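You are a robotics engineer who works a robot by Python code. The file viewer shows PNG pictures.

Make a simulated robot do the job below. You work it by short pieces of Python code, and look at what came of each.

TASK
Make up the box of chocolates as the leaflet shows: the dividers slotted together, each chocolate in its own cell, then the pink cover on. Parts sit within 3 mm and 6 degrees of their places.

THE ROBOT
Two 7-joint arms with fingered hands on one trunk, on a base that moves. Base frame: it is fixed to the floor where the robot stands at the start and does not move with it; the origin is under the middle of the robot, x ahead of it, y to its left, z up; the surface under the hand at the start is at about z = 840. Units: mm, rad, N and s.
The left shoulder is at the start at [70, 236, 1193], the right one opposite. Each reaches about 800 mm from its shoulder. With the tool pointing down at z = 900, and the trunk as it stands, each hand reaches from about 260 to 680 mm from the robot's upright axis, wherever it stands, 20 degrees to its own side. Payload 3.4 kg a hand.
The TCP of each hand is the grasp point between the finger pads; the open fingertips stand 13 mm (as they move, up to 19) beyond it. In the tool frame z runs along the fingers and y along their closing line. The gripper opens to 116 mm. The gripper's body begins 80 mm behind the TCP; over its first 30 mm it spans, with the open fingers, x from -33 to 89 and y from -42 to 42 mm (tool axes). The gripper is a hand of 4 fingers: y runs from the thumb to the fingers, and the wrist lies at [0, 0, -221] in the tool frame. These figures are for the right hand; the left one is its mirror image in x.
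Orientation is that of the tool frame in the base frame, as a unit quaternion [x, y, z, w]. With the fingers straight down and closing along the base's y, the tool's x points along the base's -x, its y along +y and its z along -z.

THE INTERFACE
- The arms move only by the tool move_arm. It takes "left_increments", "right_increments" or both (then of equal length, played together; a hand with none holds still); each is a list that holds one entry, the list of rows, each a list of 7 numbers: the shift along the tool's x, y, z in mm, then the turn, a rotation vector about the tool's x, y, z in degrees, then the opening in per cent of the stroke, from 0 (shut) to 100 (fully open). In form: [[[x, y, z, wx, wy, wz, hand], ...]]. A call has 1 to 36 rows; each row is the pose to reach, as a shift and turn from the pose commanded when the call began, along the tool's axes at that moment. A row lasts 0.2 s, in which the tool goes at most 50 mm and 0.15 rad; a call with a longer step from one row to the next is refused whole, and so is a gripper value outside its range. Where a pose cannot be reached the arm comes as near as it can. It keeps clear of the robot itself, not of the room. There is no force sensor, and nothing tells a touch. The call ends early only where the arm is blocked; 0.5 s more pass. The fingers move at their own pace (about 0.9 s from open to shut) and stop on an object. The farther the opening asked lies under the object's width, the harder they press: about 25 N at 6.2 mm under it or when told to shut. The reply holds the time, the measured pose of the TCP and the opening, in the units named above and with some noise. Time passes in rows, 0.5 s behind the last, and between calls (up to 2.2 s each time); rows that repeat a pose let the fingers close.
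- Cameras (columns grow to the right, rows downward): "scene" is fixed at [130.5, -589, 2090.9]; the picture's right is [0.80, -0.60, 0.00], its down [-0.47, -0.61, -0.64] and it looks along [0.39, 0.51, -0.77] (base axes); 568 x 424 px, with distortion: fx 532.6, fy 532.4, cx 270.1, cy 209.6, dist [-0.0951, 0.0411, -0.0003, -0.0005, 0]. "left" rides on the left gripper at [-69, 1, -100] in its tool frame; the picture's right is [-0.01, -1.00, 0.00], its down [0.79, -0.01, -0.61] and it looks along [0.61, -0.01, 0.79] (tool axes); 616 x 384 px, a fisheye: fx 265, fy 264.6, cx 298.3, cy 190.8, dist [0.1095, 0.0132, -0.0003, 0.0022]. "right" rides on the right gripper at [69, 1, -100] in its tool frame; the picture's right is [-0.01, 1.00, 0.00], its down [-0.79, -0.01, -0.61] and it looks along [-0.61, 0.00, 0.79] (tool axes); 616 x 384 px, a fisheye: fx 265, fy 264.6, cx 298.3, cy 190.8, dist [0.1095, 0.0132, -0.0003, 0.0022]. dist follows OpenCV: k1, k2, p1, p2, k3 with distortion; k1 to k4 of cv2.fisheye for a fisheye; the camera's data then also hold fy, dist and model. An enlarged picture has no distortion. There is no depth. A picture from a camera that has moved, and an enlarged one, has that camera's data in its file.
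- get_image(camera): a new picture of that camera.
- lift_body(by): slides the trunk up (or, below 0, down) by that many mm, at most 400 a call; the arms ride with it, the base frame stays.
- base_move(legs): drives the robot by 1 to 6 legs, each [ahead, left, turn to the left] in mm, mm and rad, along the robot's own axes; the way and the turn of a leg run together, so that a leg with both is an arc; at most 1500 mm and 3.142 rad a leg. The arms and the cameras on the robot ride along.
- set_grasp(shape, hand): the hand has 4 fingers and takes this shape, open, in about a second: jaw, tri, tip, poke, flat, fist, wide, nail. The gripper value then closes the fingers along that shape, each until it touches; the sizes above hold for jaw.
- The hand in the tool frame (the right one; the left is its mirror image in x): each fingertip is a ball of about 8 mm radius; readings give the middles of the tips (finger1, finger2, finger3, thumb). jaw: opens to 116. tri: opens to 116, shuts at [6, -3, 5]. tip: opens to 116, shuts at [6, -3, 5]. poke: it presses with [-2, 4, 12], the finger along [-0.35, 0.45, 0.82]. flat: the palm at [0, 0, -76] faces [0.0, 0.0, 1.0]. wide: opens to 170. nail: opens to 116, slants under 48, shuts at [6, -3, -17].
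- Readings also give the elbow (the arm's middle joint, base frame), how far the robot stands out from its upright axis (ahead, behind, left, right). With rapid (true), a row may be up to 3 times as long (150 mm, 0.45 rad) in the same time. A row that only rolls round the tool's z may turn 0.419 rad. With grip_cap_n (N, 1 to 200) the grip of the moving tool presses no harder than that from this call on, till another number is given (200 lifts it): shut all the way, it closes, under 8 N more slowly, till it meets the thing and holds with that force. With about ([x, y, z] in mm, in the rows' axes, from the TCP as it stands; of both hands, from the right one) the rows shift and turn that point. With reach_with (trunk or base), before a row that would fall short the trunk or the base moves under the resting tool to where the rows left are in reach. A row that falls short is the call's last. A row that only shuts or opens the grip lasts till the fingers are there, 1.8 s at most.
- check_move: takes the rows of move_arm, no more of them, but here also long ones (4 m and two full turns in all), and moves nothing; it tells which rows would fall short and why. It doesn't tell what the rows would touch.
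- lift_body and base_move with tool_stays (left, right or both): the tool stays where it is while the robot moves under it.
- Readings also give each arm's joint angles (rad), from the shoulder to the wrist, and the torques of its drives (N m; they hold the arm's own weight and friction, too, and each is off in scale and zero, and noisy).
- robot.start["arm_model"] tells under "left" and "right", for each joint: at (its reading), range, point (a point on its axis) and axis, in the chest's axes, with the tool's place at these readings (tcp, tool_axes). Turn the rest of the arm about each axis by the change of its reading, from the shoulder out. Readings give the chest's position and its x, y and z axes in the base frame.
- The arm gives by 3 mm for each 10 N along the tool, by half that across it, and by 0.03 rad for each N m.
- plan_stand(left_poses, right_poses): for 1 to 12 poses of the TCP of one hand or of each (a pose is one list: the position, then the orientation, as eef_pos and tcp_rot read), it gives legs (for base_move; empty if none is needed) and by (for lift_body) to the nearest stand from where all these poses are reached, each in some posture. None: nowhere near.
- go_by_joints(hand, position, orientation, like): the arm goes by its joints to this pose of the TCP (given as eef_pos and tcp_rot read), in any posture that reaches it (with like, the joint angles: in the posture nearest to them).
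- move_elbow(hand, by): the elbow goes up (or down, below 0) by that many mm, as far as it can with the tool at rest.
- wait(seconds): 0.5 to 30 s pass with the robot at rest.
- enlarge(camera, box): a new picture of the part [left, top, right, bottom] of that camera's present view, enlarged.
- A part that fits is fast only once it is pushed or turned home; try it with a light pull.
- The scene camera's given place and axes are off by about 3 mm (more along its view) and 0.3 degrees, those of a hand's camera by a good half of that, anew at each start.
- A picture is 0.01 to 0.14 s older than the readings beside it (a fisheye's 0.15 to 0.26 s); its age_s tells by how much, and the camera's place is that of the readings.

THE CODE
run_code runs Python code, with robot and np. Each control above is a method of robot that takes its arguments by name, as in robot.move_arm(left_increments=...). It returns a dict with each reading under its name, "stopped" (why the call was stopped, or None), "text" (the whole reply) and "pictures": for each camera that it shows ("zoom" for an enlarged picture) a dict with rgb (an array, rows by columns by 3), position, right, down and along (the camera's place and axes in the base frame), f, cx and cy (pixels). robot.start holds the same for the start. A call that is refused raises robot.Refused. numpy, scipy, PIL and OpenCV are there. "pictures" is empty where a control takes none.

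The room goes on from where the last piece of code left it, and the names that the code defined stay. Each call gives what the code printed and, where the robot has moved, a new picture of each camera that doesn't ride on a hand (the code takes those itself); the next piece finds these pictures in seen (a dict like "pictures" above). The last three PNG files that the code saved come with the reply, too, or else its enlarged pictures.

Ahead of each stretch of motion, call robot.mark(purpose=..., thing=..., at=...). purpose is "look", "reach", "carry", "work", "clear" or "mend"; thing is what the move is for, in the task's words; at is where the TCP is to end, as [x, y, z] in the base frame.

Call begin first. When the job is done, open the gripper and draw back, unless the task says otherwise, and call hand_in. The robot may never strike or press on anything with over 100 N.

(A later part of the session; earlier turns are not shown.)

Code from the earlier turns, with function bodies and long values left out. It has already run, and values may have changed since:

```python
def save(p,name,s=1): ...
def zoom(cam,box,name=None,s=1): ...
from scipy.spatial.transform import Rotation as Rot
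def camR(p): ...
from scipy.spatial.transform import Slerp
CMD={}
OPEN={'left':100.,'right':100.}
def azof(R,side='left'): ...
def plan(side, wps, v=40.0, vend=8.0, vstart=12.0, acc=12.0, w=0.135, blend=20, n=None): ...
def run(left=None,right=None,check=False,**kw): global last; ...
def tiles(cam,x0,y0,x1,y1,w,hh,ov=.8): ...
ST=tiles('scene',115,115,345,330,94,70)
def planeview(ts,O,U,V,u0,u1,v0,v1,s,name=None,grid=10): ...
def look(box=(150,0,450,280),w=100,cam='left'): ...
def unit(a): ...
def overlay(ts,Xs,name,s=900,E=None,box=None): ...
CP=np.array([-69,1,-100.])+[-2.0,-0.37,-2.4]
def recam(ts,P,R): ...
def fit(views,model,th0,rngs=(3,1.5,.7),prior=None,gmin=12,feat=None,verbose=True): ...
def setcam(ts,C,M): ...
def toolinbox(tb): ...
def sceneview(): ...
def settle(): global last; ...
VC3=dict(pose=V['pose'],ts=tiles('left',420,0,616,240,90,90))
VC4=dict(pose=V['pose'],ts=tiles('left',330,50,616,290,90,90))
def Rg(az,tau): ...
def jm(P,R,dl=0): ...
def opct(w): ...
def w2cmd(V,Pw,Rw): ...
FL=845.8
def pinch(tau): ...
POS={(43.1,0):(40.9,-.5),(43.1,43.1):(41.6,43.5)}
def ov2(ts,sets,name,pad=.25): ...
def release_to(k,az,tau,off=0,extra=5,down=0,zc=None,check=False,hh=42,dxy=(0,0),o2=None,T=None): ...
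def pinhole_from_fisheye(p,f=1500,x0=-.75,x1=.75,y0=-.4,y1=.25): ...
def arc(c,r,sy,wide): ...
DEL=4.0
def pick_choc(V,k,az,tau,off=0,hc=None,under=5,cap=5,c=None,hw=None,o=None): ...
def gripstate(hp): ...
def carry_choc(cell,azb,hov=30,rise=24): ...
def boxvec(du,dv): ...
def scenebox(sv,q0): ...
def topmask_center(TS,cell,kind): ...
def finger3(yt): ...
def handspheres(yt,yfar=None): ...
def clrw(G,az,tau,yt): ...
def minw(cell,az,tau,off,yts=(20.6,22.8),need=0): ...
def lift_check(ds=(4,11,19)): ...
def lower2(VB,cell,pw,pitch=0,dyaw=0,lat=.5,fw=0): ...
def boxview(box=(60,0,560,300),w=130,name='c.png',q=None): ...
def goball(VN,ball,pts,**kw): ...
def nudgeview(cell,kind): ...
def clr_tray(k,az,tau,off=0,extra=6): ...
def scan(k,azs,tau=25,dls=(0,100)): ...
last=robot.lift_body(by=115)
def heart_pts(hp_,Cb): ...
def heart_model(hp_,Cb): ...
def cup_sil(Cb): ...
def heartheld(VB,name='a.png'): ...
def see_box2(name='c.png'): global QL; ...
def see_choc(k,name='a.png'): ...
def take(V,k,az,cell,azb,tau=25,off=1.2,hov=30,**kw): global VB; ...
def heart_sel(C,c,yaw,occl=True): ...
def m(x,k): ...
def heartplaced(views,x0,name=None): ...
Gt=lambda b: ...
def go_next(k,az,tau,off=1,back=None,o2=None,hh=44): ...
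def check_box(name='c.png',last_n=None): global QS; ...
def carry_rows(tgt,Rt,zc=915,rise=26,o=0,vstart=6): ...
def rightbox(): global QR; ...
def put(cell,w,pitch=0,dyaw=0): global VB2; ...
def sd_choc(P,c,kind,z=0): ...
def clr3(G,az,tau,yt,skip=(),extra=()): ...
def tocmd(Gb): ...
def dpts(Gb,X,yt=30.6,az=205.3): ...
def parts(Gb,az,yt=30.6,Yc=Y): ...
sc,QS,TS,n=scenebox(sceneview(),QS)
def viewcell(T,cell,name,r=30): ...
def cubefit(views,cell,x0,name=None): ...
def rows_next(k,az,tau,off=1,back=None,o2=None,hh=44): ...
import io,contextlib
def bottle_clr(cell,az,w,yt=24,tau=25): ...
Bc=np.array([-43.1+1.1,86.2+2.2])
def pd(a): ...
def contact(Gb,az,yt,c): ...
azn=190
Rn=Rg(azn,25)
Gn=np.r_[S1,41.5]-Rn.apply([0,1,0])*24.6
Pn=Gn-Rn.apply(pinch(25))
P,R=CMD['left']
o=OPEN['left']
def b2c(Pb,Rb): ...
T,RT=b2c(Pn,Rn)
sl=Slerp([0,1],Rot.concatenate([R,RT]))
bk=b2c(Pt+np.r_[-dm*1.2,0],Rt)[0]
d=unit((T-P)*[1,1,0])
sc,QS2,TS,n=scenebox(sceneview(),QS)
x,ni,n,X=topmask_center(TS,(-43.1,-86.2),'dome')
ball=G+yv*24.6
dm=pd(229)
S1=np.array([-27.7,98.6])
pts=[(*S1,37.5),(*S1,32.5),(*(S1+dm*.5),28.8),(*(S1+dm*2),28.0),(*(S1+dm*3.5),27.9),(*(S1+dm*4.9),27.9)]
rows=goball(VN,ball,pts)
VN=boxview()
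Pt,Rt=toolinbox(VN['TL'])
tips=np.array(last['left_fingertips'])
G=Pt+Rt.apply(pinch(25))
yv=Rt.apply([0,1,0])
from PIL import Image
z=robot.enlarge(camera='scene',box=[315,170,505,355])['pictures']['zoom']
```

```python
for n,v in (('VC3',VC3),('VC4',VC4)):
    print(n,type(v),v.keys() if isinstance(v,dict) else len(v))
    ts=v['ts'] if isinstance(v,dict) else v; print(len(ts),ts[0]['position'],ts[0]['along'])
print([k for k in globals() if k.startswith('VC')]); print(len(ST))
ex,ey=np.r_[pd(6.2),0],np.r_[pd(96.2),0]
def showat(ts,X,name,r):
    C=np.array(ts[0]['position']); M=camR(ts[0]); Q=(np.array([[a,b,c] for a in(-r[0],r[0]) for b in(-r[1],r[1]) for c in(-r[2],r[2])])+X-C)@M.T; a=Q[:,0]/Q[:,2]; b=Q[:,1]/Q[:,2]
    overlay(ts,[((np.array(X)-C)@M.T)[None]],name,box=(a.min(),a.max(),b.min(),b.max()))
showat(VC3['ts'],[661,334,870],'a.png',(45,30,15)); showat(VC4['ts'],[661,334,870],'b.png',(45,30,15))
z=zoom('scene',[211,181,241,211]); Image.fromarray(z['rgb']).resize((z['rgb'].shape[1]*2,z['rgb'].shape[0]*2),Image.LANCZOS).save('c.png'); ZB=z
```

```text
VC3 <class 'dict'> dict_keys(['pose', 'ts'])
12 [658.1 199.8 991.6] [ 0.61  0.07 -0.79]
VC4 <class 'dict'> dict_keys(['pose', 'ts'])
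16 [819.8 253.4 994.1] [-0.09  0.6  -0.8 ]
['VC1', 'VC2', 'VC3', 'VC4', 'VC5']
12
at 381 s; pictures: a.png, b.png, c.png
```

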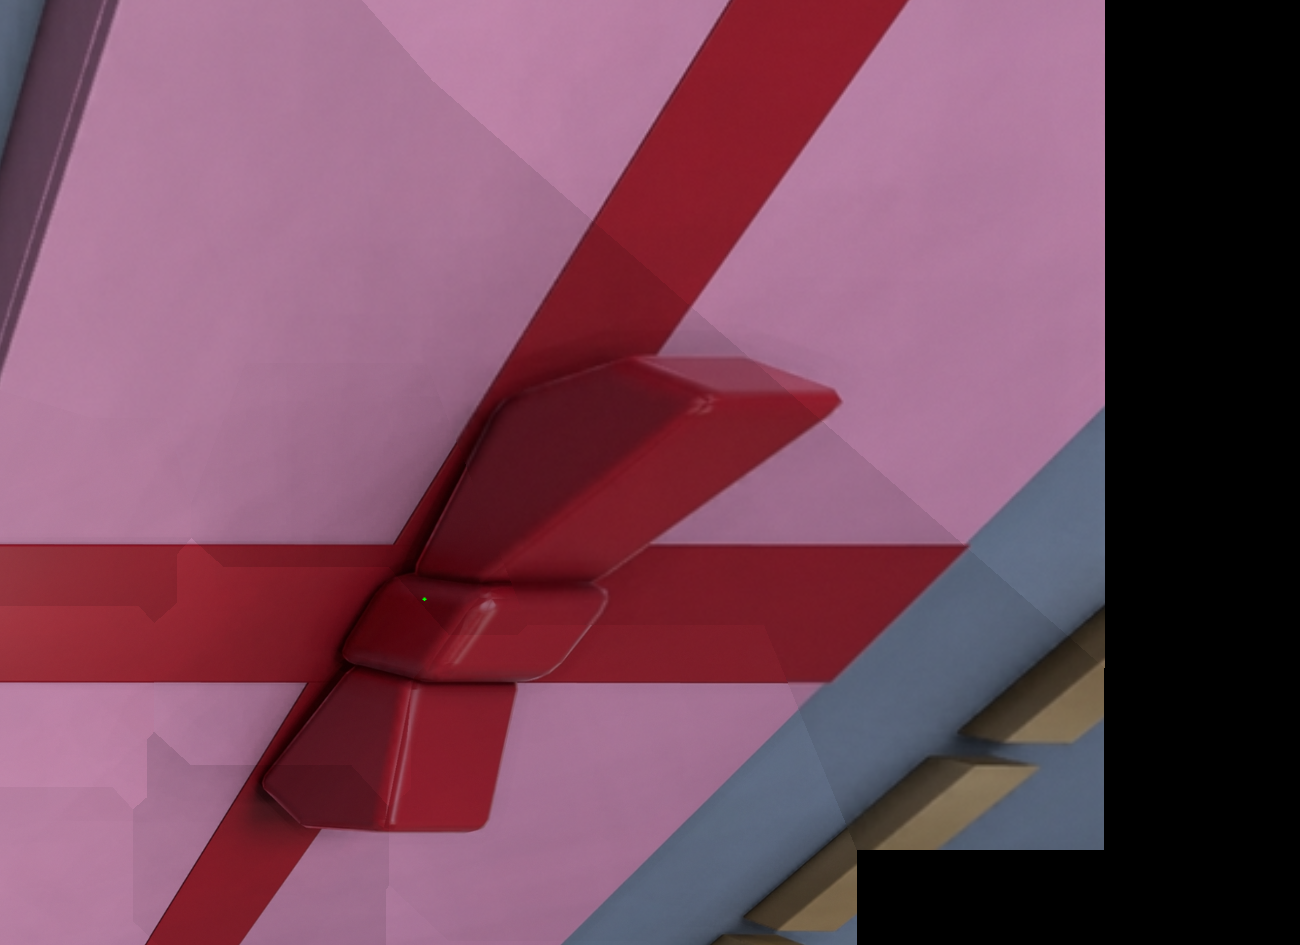

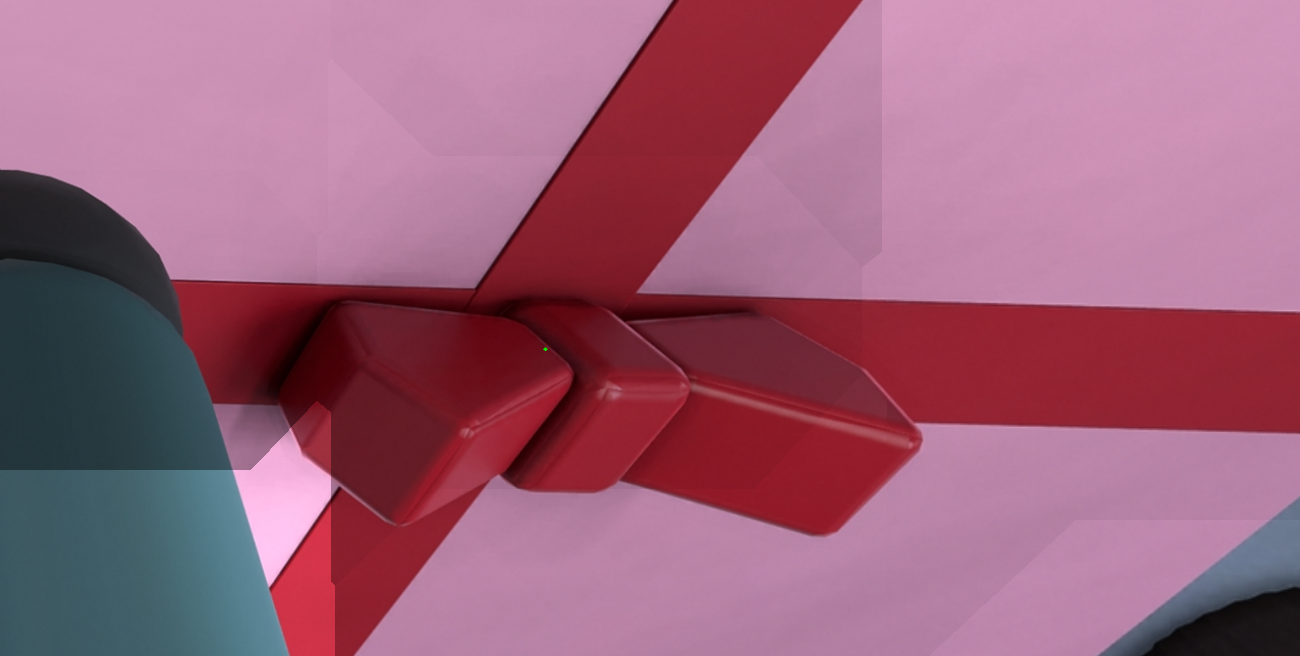

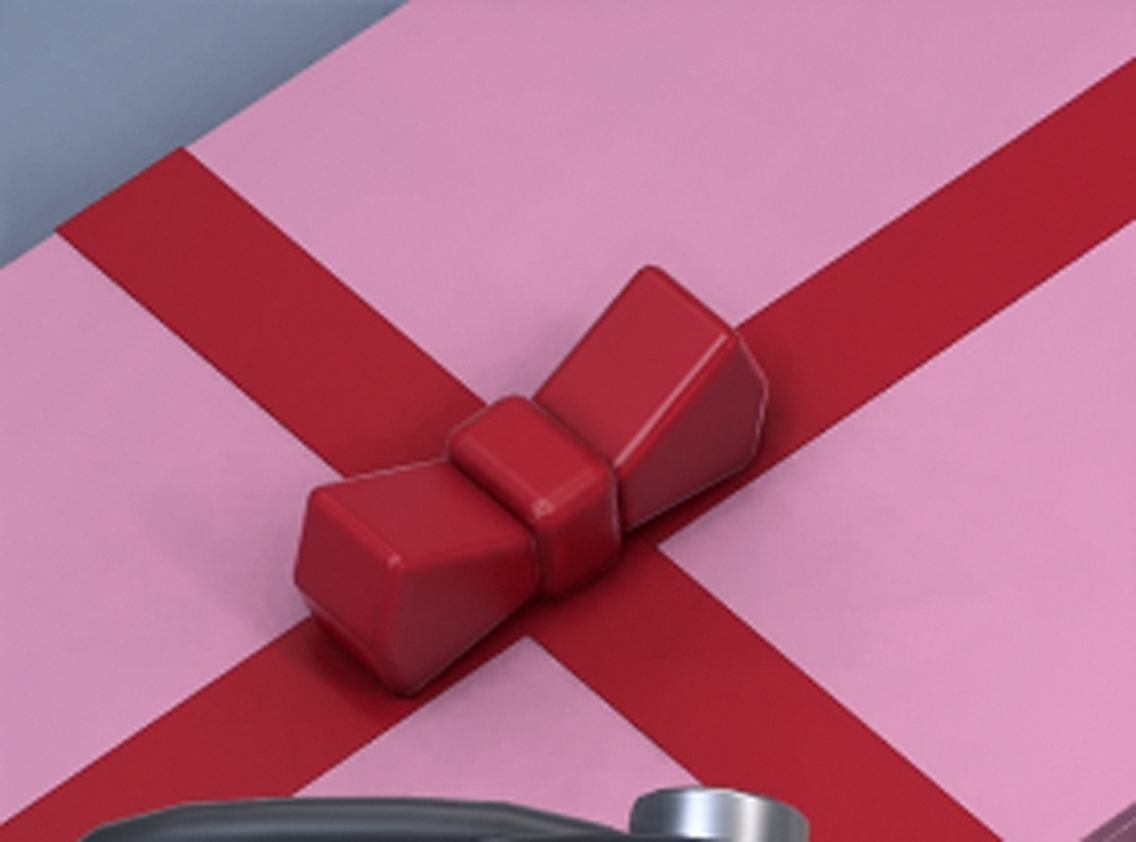

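```python
def cov_pts(a,b,r,h,Cc,n=24,skirt=True):
    # cover frame: origin top centre, x long axis. returns points, tangents
    X=[];T=[]; s=np.linspace(-.95,.95,n)
    def seg(p,q,k):
        p,q=np.array(p,float),np.array(q,float); t=(np.arange(k)+.5)/k; X.append(p+(q-p)*t[:,None]); T.append(np.tile(unit(q-p),(k,1)))
    for sg in(-1,1):
        for s2 in(-1,1):
            seg([s2*(r+3),sg*b,0],[s2*(a-3),sg*b,0],n); seg([sg*a,s2*(r+3),0],[sg*a,s2*(b-3),0],n*2//3)
            seg([sg*50,s2*r,0],[sg*(a-2),s2*r,0],n//2); seg([s2*r,sg*35,0],[s2*r,sg*(b-2),0],n//3)
        if skirt:
            if sg*Cc[1]>b+15: seg([-a+3,sg*b,-h],[a-3,sg*b,-h],2*n)
            if sg*Cc[0]>a+15: seg([sg*a,-b+3,-h],[sg*a,b-3,-h],n)
    return np.concatenate(X),np.concatenate(T)
RQ=lambda q:Rot.from_rotvec(np.radians([q[3],q[4],0]))*Rot.from_euler('z',q[5],degrees=True)
def covfit0(ts,q0,D0,rngs=(4,2,1,.7),name=None,wz=3,wd=0):
    C=np.array(ts[0]['position']); M=camR(ts[0]); q0=np.array(q0,float); Cc=RQ(q0).inv().apply(C-q0[:3]); x0=np.r_[q0,D0]
    def m(x,k):
        X,T=cov_pts(*x[6:10],Cc); R=RQ(x); return (R.apply(X)+x[:3]-C)@M.T,R.apply(T)@M.T
    x,E=fit([ts],m,x0,rngs,prior=lambda t:(t-x0)*np.array([.01,.01,wz,3,3,.01,wd,wd,wd,.01]),gmin=10)
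    if name: overlay(ts,[m(x,0)[0]],name)
    return x
STc=[t for t in ST]
xs=covfit0(STc,[659,333,860,0,0,6.2],[114,71,9,14],name='a.png'); print(xs)
```

```text
n 322 inl 321 med 0.065
[659.07 335.98 860.    -0.01   0.31   6.33 114.56  71.36   9.16  16.81]
at 381 s; pictures: a.png
```

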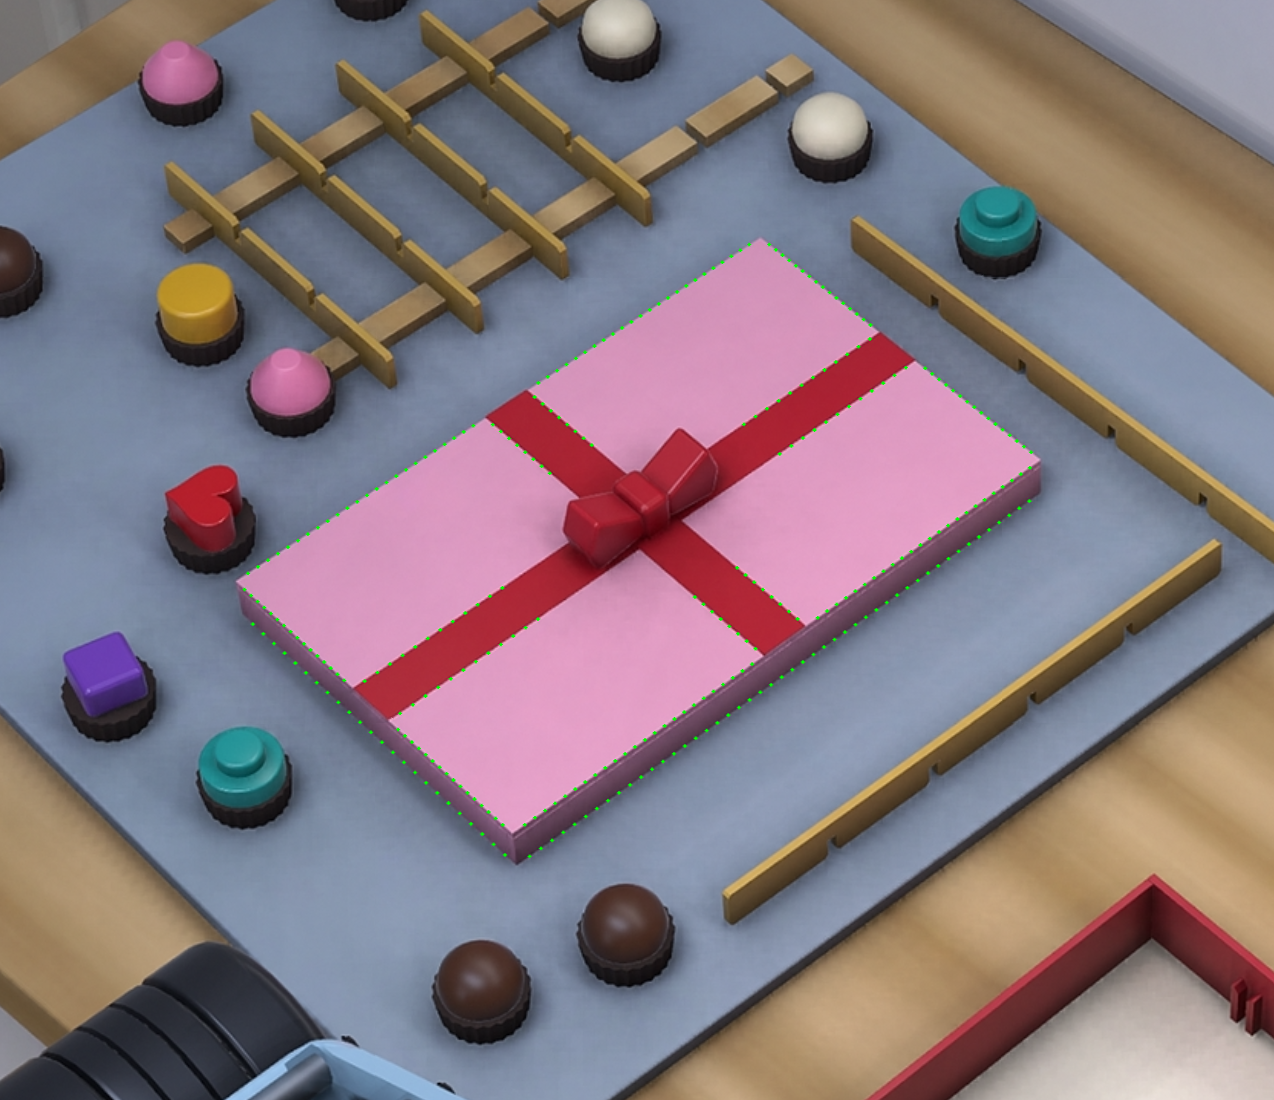

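```python
CD=[114.5,71.3,9.15,16.6]
def incov(ts,x):
    R=RQ(x); return setcam(ts,R.inv().apply(np.array(ts[0]['position'])-x[:3]),camR(ts[0])@R.as_matrix())
res={}
for n,v in (('3',VC3),('4',VC4)):
    best=None
    for dx in(-3,0,3):
        for dy in (-3,0,3):
            with contextlib.redirect_stdout(io.StringIO()) as b: x=covfit0(v['ts'],[661+dx,335+dy,866,0,0,6.3],CD,rngs=(5,3,1.5,.7),wz=.02,wd=30)
            sc=int(b.getvalue().split()[3])
            if best is None or sc>best[0]: best=(sc,x,b.getvalue())
    print(best); res[n]=incov(v['ts'],best[1])
Sc=incov([ZB],xs)
ims=[planeview(res['3'],[0,-7.3,0],[1,0,0],[0,0,-1],-40,40,-32,4,14,grid=5),planeview(res['4'],[0,-7.3,0],[1,0,0],[0,0,-1],-40,40,-32,4,14,grid=5)]
Image.fromarray(np.concatenate(ims)).save('a.png')
ims=[planeview(t,[0,0,24],[1,0,0],[0,-1,0],-40,40,-14,14,14,grid=5) for t in (res['3'],res['4'],Sc)]
Image.fromarray(np.concatenate(ims)).save('b.png')
```

```text
(167, array([663.38, 337.45, 866.59,   0.05,   0.01,   6.25, 114.5 ,  71.3 ,   9.15,  16.87]), 'n 170 inl 167 med 0.065\n')
(252, array([660.8 , 337.04, 866.75,   0.1 ,   0.1 ,   6.17, 114.5 ,  71.3 ,   9.15,   0.06]), 'n 266 inl 252 med 0.027\n')
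at 381 s; pictures: a.png, b.png
```

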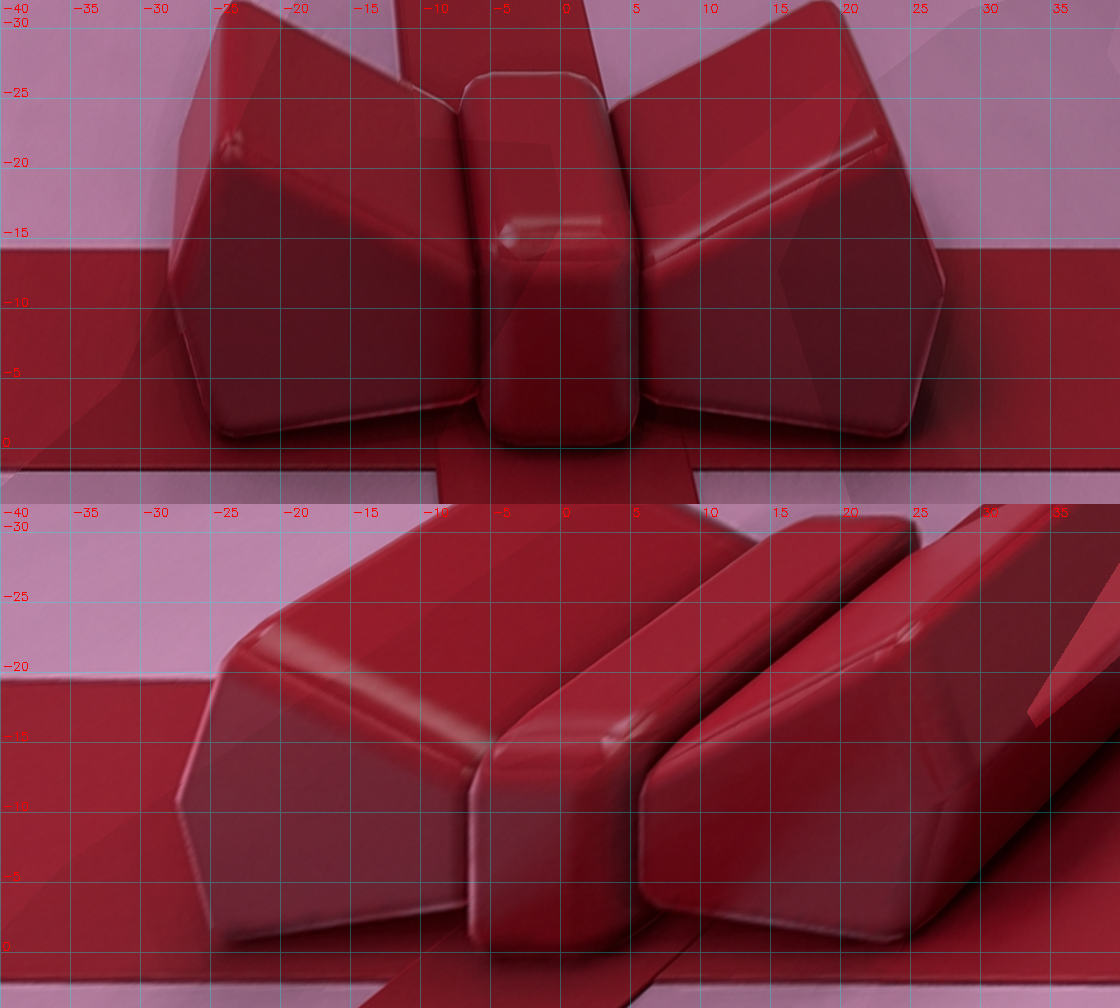

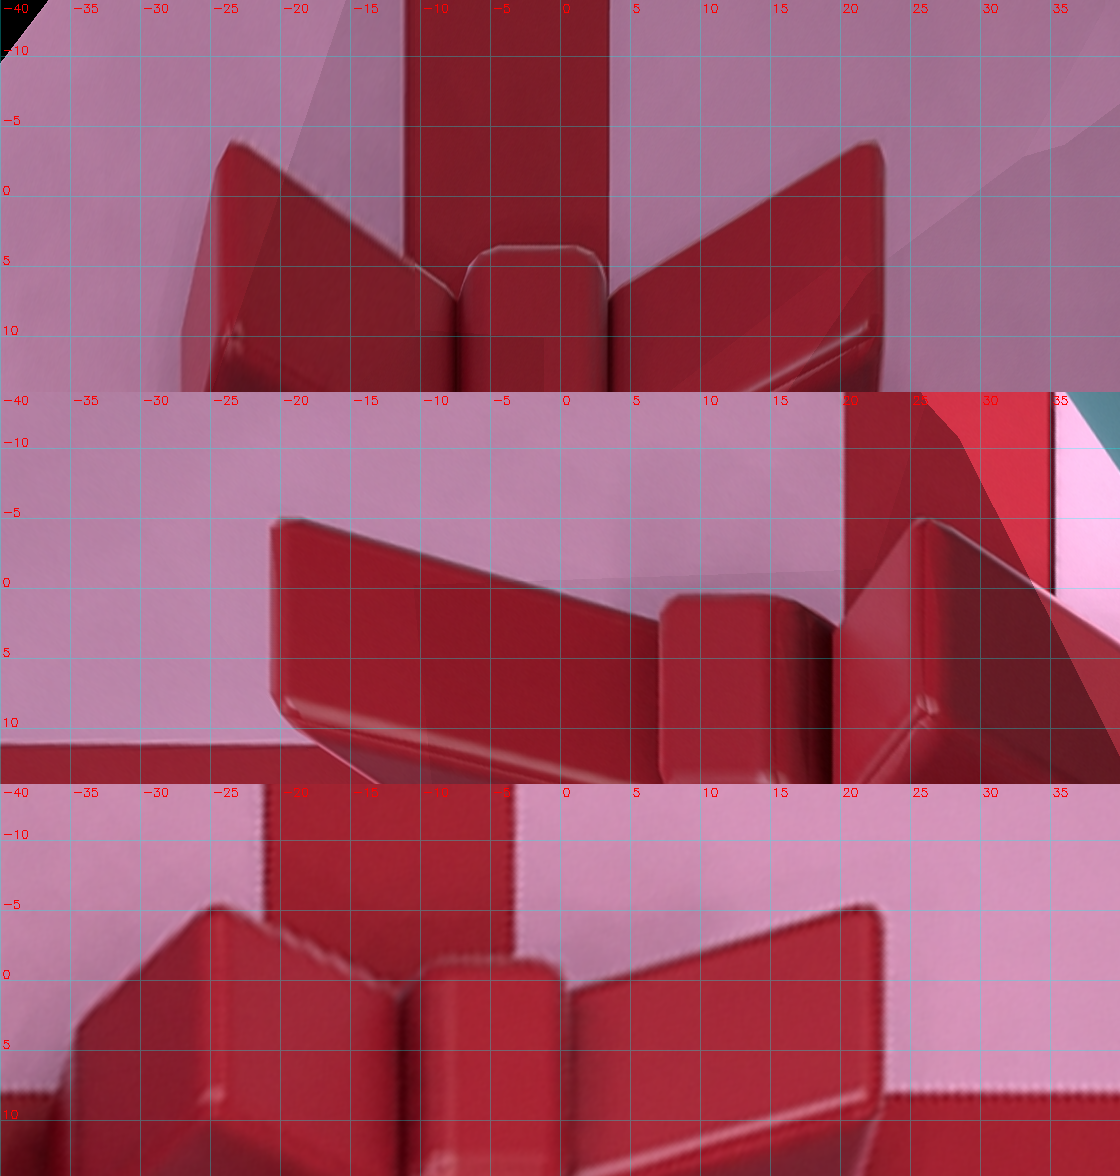

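```python
for yt in (12,15.3,20,25):
    f,a=finger3(yt); print(yt,a,(f[:,2]+f[:,3]).max()-4.7)
CQ=np.array([661.5,337,866.7]); CY=6.2
def tip0(): q=np.array([0,0,4.7]); return q-DEL*unit(q-CP)
print(tip0(),pinch(0))
def covgrip(c,az,h): R=Rg(az,0); return np.array(c)+[0,0,h]-R.apply(tip0()),R
Ph,Rh=covgrip(CQ,CY+180,46); Pg,_=covgrip(CQ,CY+180,12.8); o=opct(34)
for azb in (96.7,276.7):
    Pb,Rb=covgrip([649.5,2,FL+28.3+2.9],azb,12.8)
    print(azb,jm(Pg,Rh),jm(Pb,Rb),jm(Pb+[0,0,40],Rb))
    sl=Slerp([0,1],Rot.concatenate([Rh,Rb]))
    run([(CMD['left'][0]+[0,0,30],CMD['left'][1],o),(Ph,Rh,o),(Pg,Rh,o),(Pg+[0,0,40],Rh,o),(np.r_[650,240,Pg[2]+45],sl(.5),o),(np.r_[645,140,Pg[2]+45],Rb,o),(Pb+[0,0,30],Rb,o),(Pb-[0,0,10],Rb,o)],check=True)
```

```text
12 37.98641829986452 11.642709675431014
15.3 36.296788779184844 11.576439031152962
20 33.62552540198983 11.45204143889623
25 30.470325141309374 11.274471643914094
[-2.21  0.02  1.37] [16.43  0.02  1.64]
96.7 (0.57, -1.06, 421) (0.72, -1.64, 489) (0.64, -1.6, 467)
every row is in reach
left fingertips at the last pose, as now bent (base frame): [[623.0, 16.0, 876.0], [628.0, -22.0, 877.0], [676.0, -16.0, 877.0], [673.0, 21.0, 876.0]]
276.7 (0.57, -1.06, 421) (0.71, 1.5, 486) (0.64, 1.54, 464)
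every row is in reach
left fingertips at the last pose, as now bent (base frame): [[676.0, -11.0, 877.0], [671.0, 26.0, 876.0], [623.0, 21.0, 876.0], [627.0, -16.0, 876.0]]
at 381 s; pictures: scene
```

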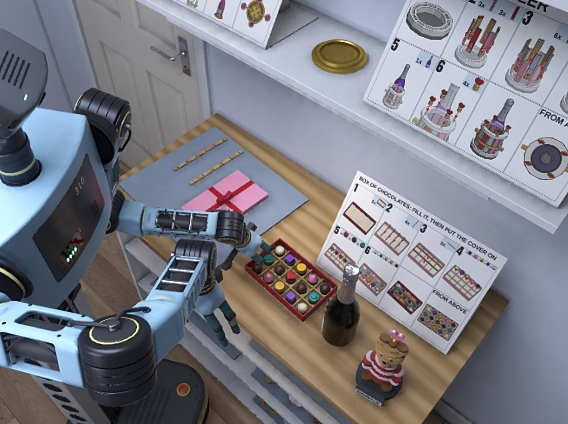

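```python
P,R=CMD['left']; o0=OPEN['left']; o=opct(32); sl=Slerp([0,1],Rot.concatenate([R,Rh])); bk=np.r_[boxvec(*(-dm*.8)),0]; d=unit((Ph-P)*[1,1,0])
rows=plan('left',[(P+bk+[0,0,3],R,o0),(P+bk+[0,0,18],R,o0),(P+d*22+[0,0,34],sl(.05),o0),(Ph-d*25+[0,0,8],sl(.95),o),(Ph,Rh,o)],vstart=4,vend=5,blend=6)
robot.mark(purpose='reach',thing='pink cover',at=Pg.tolist()); run(rows)
settle(); VK=look((40,0,570,330),130); 
with contextlib.redirect_stdout(io.StringIO()): pass
tv=recam(VK['ts'],*VK['pose']); best=None
for dx in(0,-3,3):
    for dy in (0,-3,3):
        with contextlib.redirect_stdout(io.StringIO()) as b: x=covfit0(tv,[661+dx,336+dy,866.7,0,0,6.2],CD,rngs=(4,2,1,.7),wz=.02,wd=30)
        sc=int(b.getvalue().split()[3])
        if best is None or sc>best[0]: best=(sc,x,b.getvalue())
print(best); xk=covfit0(tv,best[1][:6],CD,rngs=(1,.7),wz=.02,wd=30,name='a.png')
TS=check_box()
```

```text
left t 383.8 P [664.7 338.  914.1] dP [1.   0.74 0.03] az 186.5 dR [-0.22, -0.13, 0.34] open 30.6 q [-0.44, 0.22, 0.76, 1.84, 0.45, -1.63, -1.2] elb [363.0, 401.0, 1140.0] chz 1386.4
(146, array([661.31, 335.41, 867.52,  -0.  ,   0.03,   6.11, 114.5 ,  71.3 ,   9.07,  16.6 ]), 'n 157 inl 146 med 0.011\n')
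n 157 inl 146 med 0.010
scene box [647.38  -0.16 841.77  -0.1    0.16   6.81] 366 400
yellow [43.  0.] off [-1.01  0.34] |1.1|  55 60
cube [43. 43.] off [-1.76  0.54] |1.8| yaw 2.0 65 91
pink [ 43. -43.] off [-0.09 -0.23] |0.2|  57 60
dome [43. 86.] off [0.31 0.21] |0.4|  58 58
dome [ 43. -86.] off [ 1.51 -0.8 ] |1.7|  60 60
n 112 inl 105 med 0.067
heart [0 0] off [1.66 0.64] |1.8| yaw 182.3 91 102
dome [ 0. 43.] off [-1.   -1.17] |1.5|  54 54
dome [  0. -43.] off [-0.13  1.65] |1.7|  66 66
teal [ 0. 86.] off [-0.44  0.13] |0.5|  51 51
teal [  0. -86.] off [0.29 0.07] |0.3|  54 54
cube [-43. -43.] off [ 0.13 -0.03] |0.1| yaw 0.2 83 93
yellow [-43.   0.] off [ 0.17 -0.39] |0.4|  50 50
pink [-43.  43.] off [ 0.53 -0.37] |0.6|  44 46
dome [-43.  86.] off [0.31 1.64] |1.7|  60 62
dome [-43. -86.] off [-0.57 -0.57] |0.8|  45 47
at 384 s; pictures: scene, a.png, c.png
```

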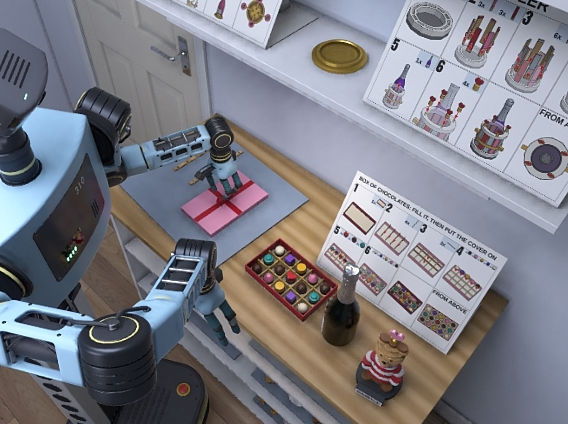

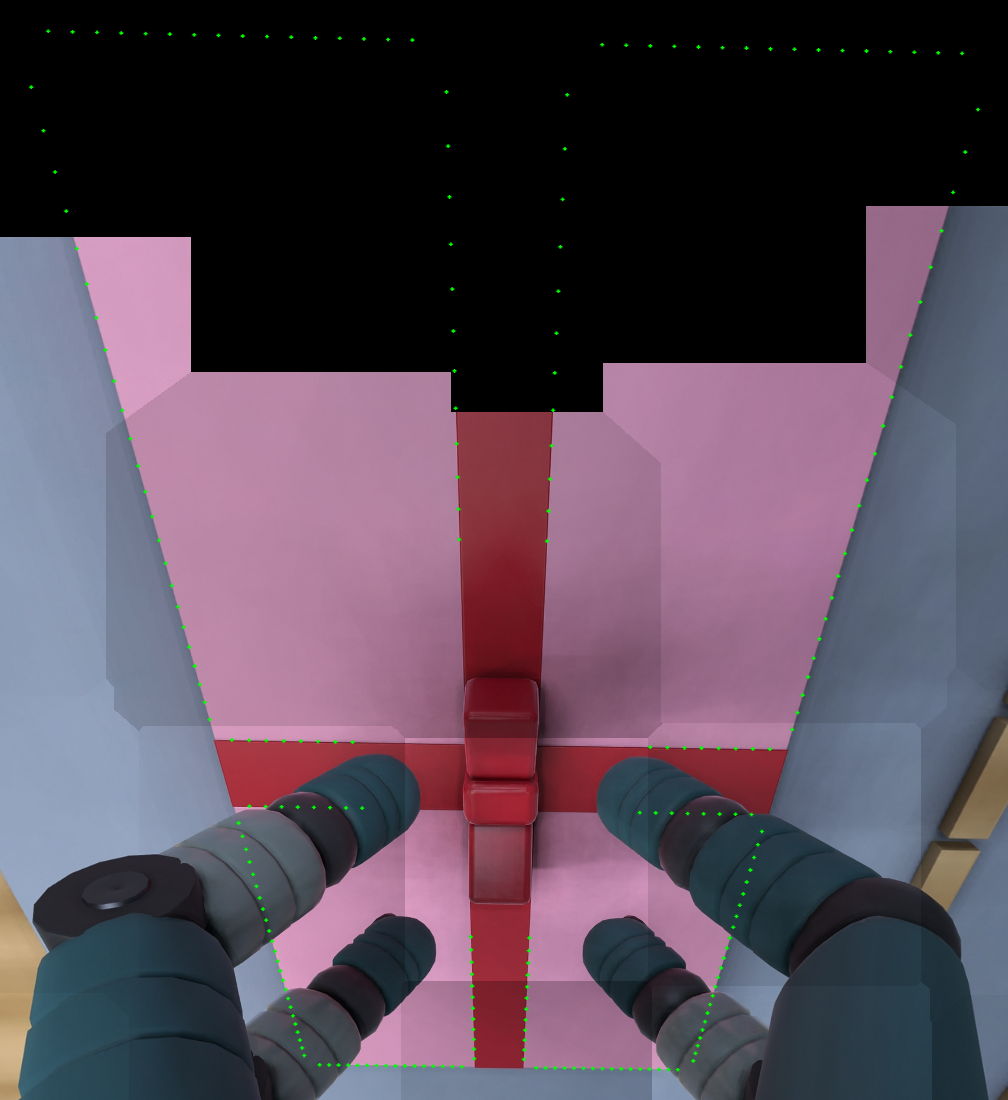

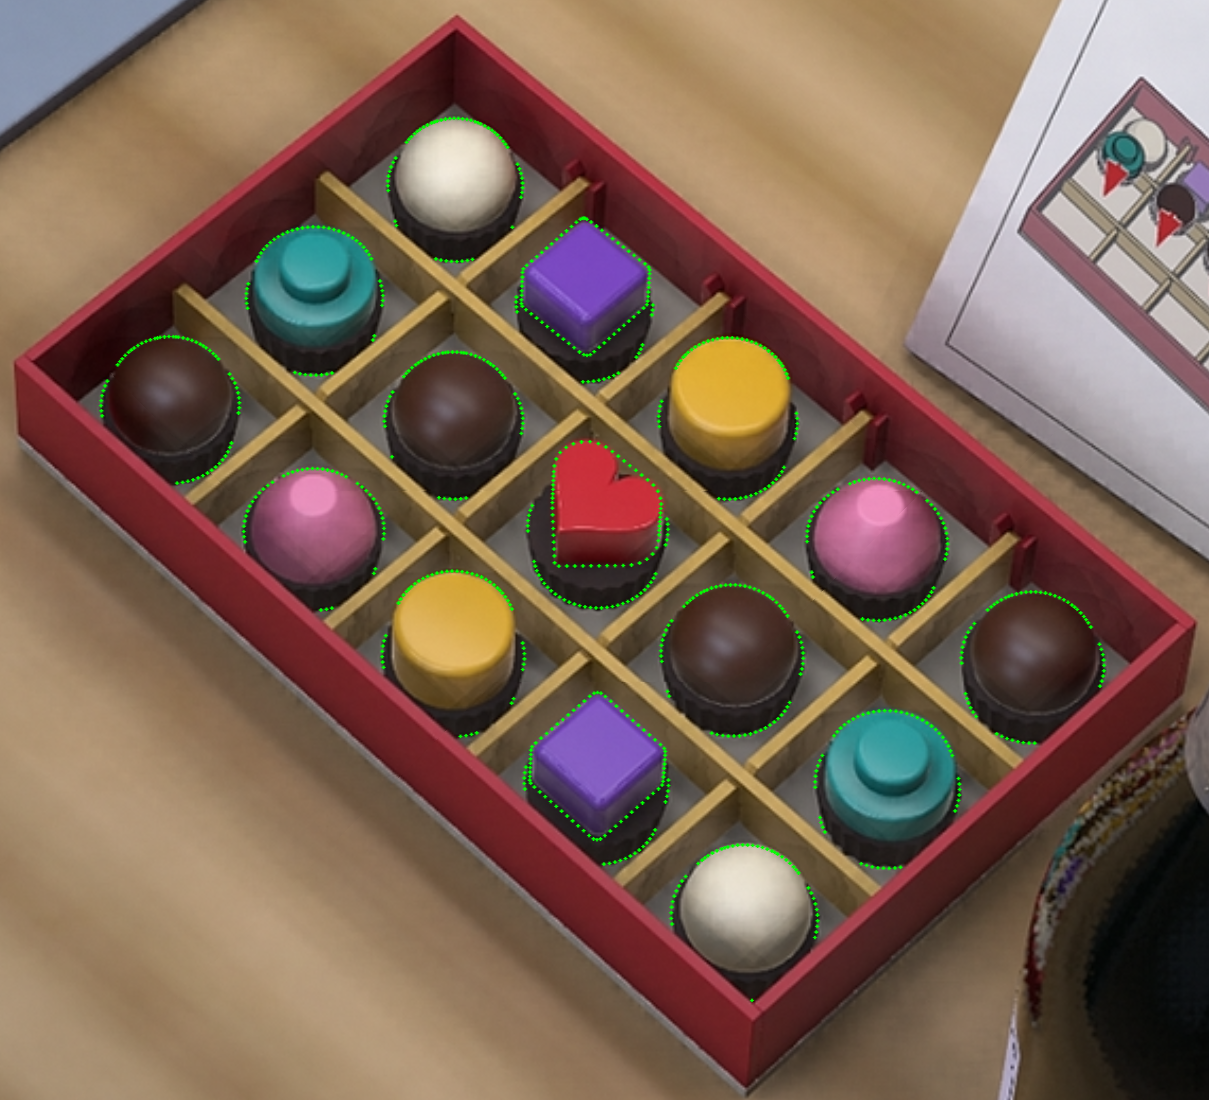

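```python
TR0=rightbox(); TS0=TS; QS0=QS.copy()
print(xk, VK['pose'][0])
Pw,Rw=covgrip(xk[:3],xk[5]+180,12.9); P,R=w2cmd(VK,Pw,Rw); print(P,CMD['left'][0])
A=P+[0,0,15]; o=OPEN['left']
rows=plan('left',[(A,R,o),(P,R,o)],v=12,vstart=7,vend=3,acc=5,blend=5)
run(rows+[(P,R,0)],grip_cap_n=20); print(last['left_fingertips'])
def covhand(x0,name='a.png',free=True):
    V=look((40,0,570,330),130); tv=recam(V['ts'],np.zeros(3),Rot.identity()); C=np.array(tv[0]['position']); M=camR(tv[0]); p0,R0=x0
    X,T=cov_pts(*CD,np.zeros(3),skirt=False)
    def pose(x): return p0+x[:3],Rot.from_rotvec(np.radians(x[3:6]))*R0
    def m(x,k): p,Rr=pose(x); return (Rr.apply(X)+p-C)@M.T,Rr.apply(T)@M.T
    x,E=fit([tv],m,np.zeros(6),(4,2,1,.6),prior=lambda t:t*.01,gmin=10)
    if name: overlay(tv,[m(x,0)[0]],name,box=(-1.2,1.2,-.9,.7))
    print('cover in hand change',x); return pose(x)
KH=covhand((Rw.inv().apply(xk[:3]-Pw),Rw.inv()*RQ(xk))); print(KH[0],(Rw*KH[1]).as_euler('xyz',degrees=True))
```

```text
n 373 inl 365 med 0.038
right box [651.54   0.97 841.49  -0.13   0.08   6.74] 361 430
[661.32 335.41 867.52   0.     0.03   6.11 114.5   71.3    9.07  16.6 ] [665.1 338.5 914.4]
[662.02 334.49 881.45] [663.7  337.26 914.07]
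left t 387.2 P [662.1 335.1 881.7] dP [0.08 0.61 0.25] az 186.0 dR [-0.22, -0.13, 0.18] open 11.0 q [-0.42, 0.21, 0.72, 1.74, 0.43, -1.54, -1.22] elb [364.0, 395.0, 1139.0] chz 1386.4
[[-18.4, 14.7, 5.0], [18.9, 13.8, 3.6], [18.8, -11.4, 4.1], [-18.2, -11.4, 4.3]]
n 131 inl 123 med 0.028
cover in hand change [ 0.8   1.59 -0.34  0.32 -0.03 -1.02]
[-1.41  1.61 13.93] [0.33 0.06 7.14]
at 387 s; pictures: scene, a.png
```

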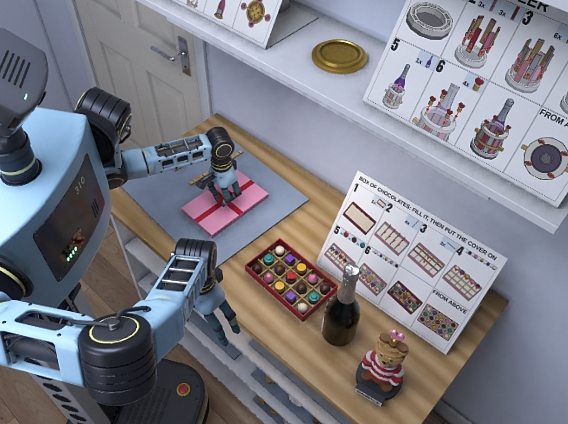

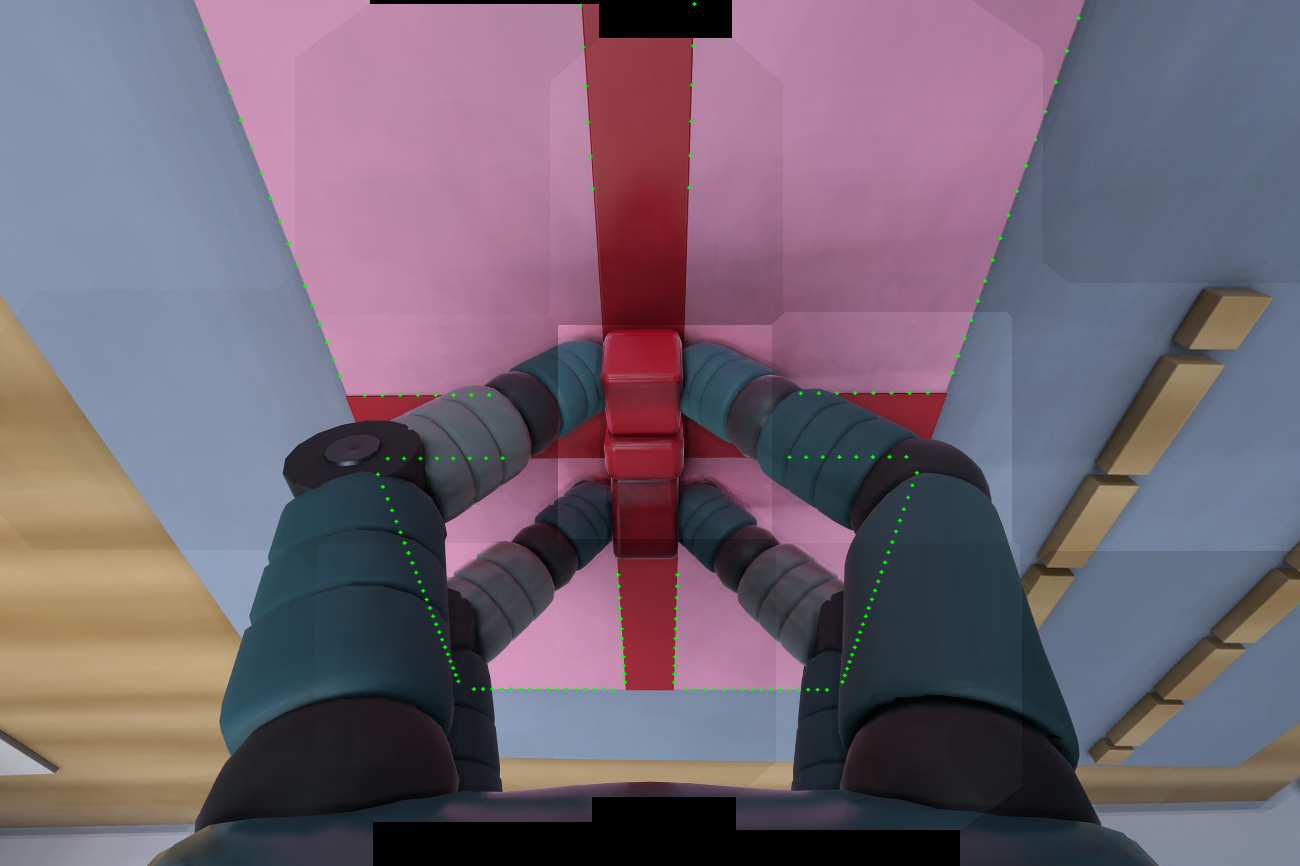

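```python
Pb,Rb=covgrip([649.5,2,FL+28.3+2.9],96.7,12.8)
robot.mark(purpose='carry',thing='pink cover',at=Pb.tolist())
P,R=CMD['left']; run([(P+[0,0,d],R,0) for d in (4,11,20,28)]); print(last['left_fingertips'])
KH=covhand(KH); print(KH[0],(Rw*KH[1]).as_euler('xyz',degrees=True))
```

```text
left t 388.6 P [661.2 335.3 910.5] dP [-0.82  0.81  1.05] az 186.0 dR [-0.22, -0.24, 0.18] open 11.0 q [-0.44, 0.21, 0.75, 1.83, 0.44, -1.62, -1.21] elb [360.0, 400.0, 1142.0] chz 1386.6
[[-18.4, 14.7, 5.0], [18.9, 13.8, 3.6], [18.8, -11.4, 4.1], [-18.2, -11.4, 4.3]]
n 130 inl 120 med 0.023
cover in hand change [ 0.07 -0.07 -0.01  0.2   0.28 -0.01]
[-1.34  1.54 13.92] [ 0.53 -0.22  7.15]
at 389 s; pictures: scene, a.png
```

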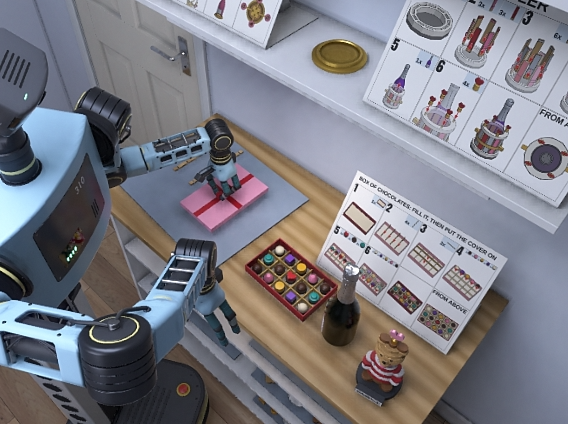

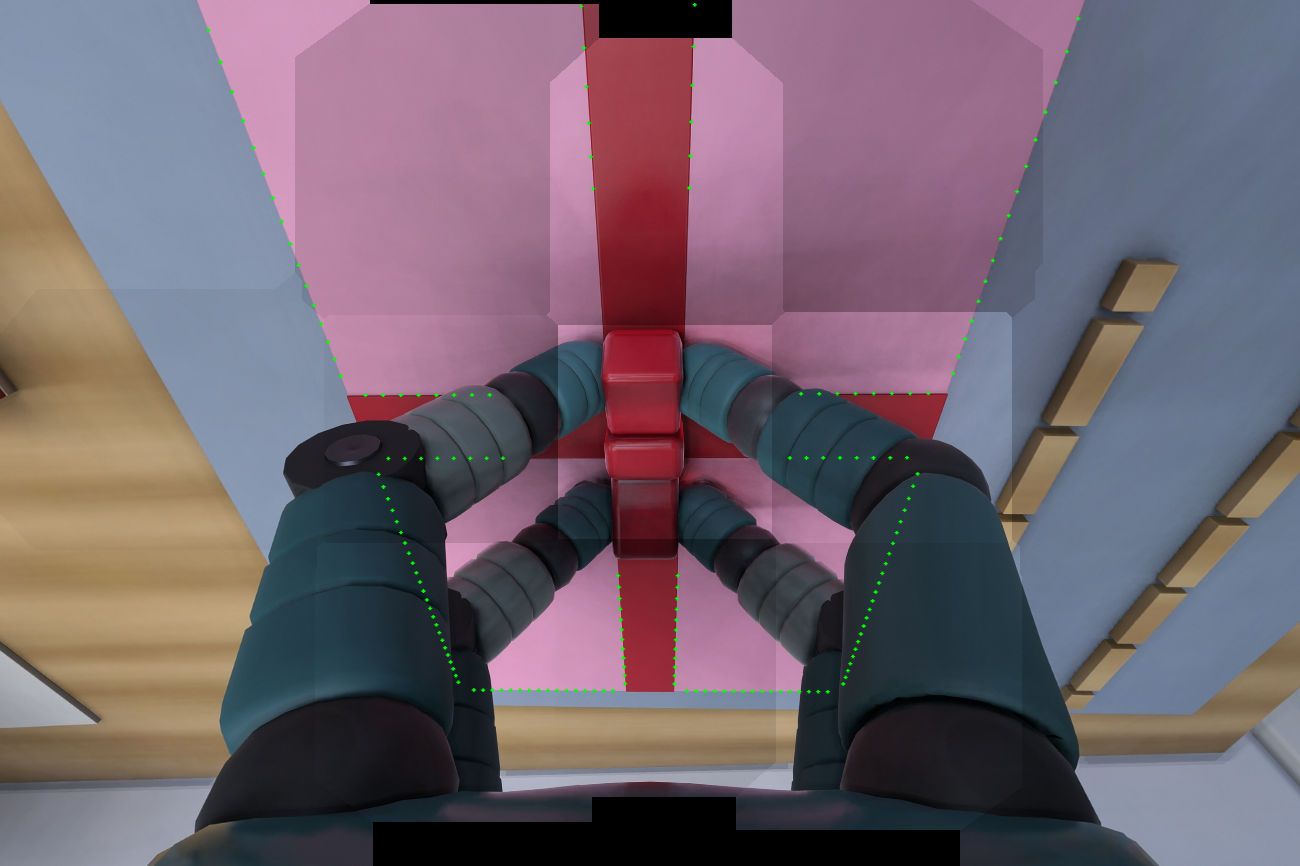

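```python
def covtool(c,yaw):
    Rk=Rot.from_euler('z',yaw,degrees=True); R=Rk*KH[1].inv(); return np.array(c)-R.apply(KH[0]),R
T,RT=covtool([649.,2.,FL+28.3+16.6+7],6.75-90); P,R=CMD['left']; sl=Slerp([0,1],Rot.concatenate([R,RT])); zc=T[2]+14
rows=plan('left',[(np.r_[P[:2]+[0,-12],zc],sl(.02),0),(np.r_[T[:2]+boxvec(0,95),zc],sl(.93),0),(np.r_[T[:2]+boxvec(0,16),zc],RT,0),(T,RT,0)],v=34,vstart=8,vend=4,acc=8,blend=12)
print(len(rows),T); run(rows,check=True); run(rows); settle(); print(last['left_fingertips'])
KH=covhand(KH); print(KH[0],(RT*KH[1]).as_euler('xyz',degrees=True))
sv=tiles('scene',232,215,346,328,94,70); C=np.array(sv[0]['position']); M=camR(sv[0])
X,Tn=cov_pts(*CD,np.array([500,-500,0.])); q=np.r_[QS0[:2],QS0[2]+28.3+16.6+7,0,0,QS0[5]-90]; overlay(sv,[(RQ(q).apply(X)+q[:3]-C)@M.T],'b.png')
pr=robot.get_image(camera='right')['pictures']['right']; save(pr,'c.png',2)
```

```text
19 [650.8    0.78 911.6 ]
every row is in reach
left fingertips at the last pose, as now bent (base frame): [[634.0, 19.0, 907.0], [639.0, -19.0, 908.0], [665.0, -17.0, 908.0], [660.0, 20.0, 908.0]]
left t 392.8 P [651.1   1.4 911.5] dP [ 0.3   0.62 -0.1 ] az 96.0 dR [-0.02, -0.06, 0.28] open 10.8 q [0.28, 0.37, -0.26, 1.42, 0.42, -1.62, -1.97] elb [491.0, 263.0, 1147.0] chz 1387.2
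[[-19.4, 14.2, 4.5], [18.9, 13.8, 3.6], [18.8, -11.4, 4.1], [-18.0, -11.9, 3.8]]
n 128 inl 120 med 0.026
cover in hand change [ 0.14 -0.16  0.04 -0.33  0.31  0.44]
[-1.2   1.38 13.96] [ -0.34  -0.31 -83.69]
at 393 s; pictures: scene, a.png, b.png, c.png
```

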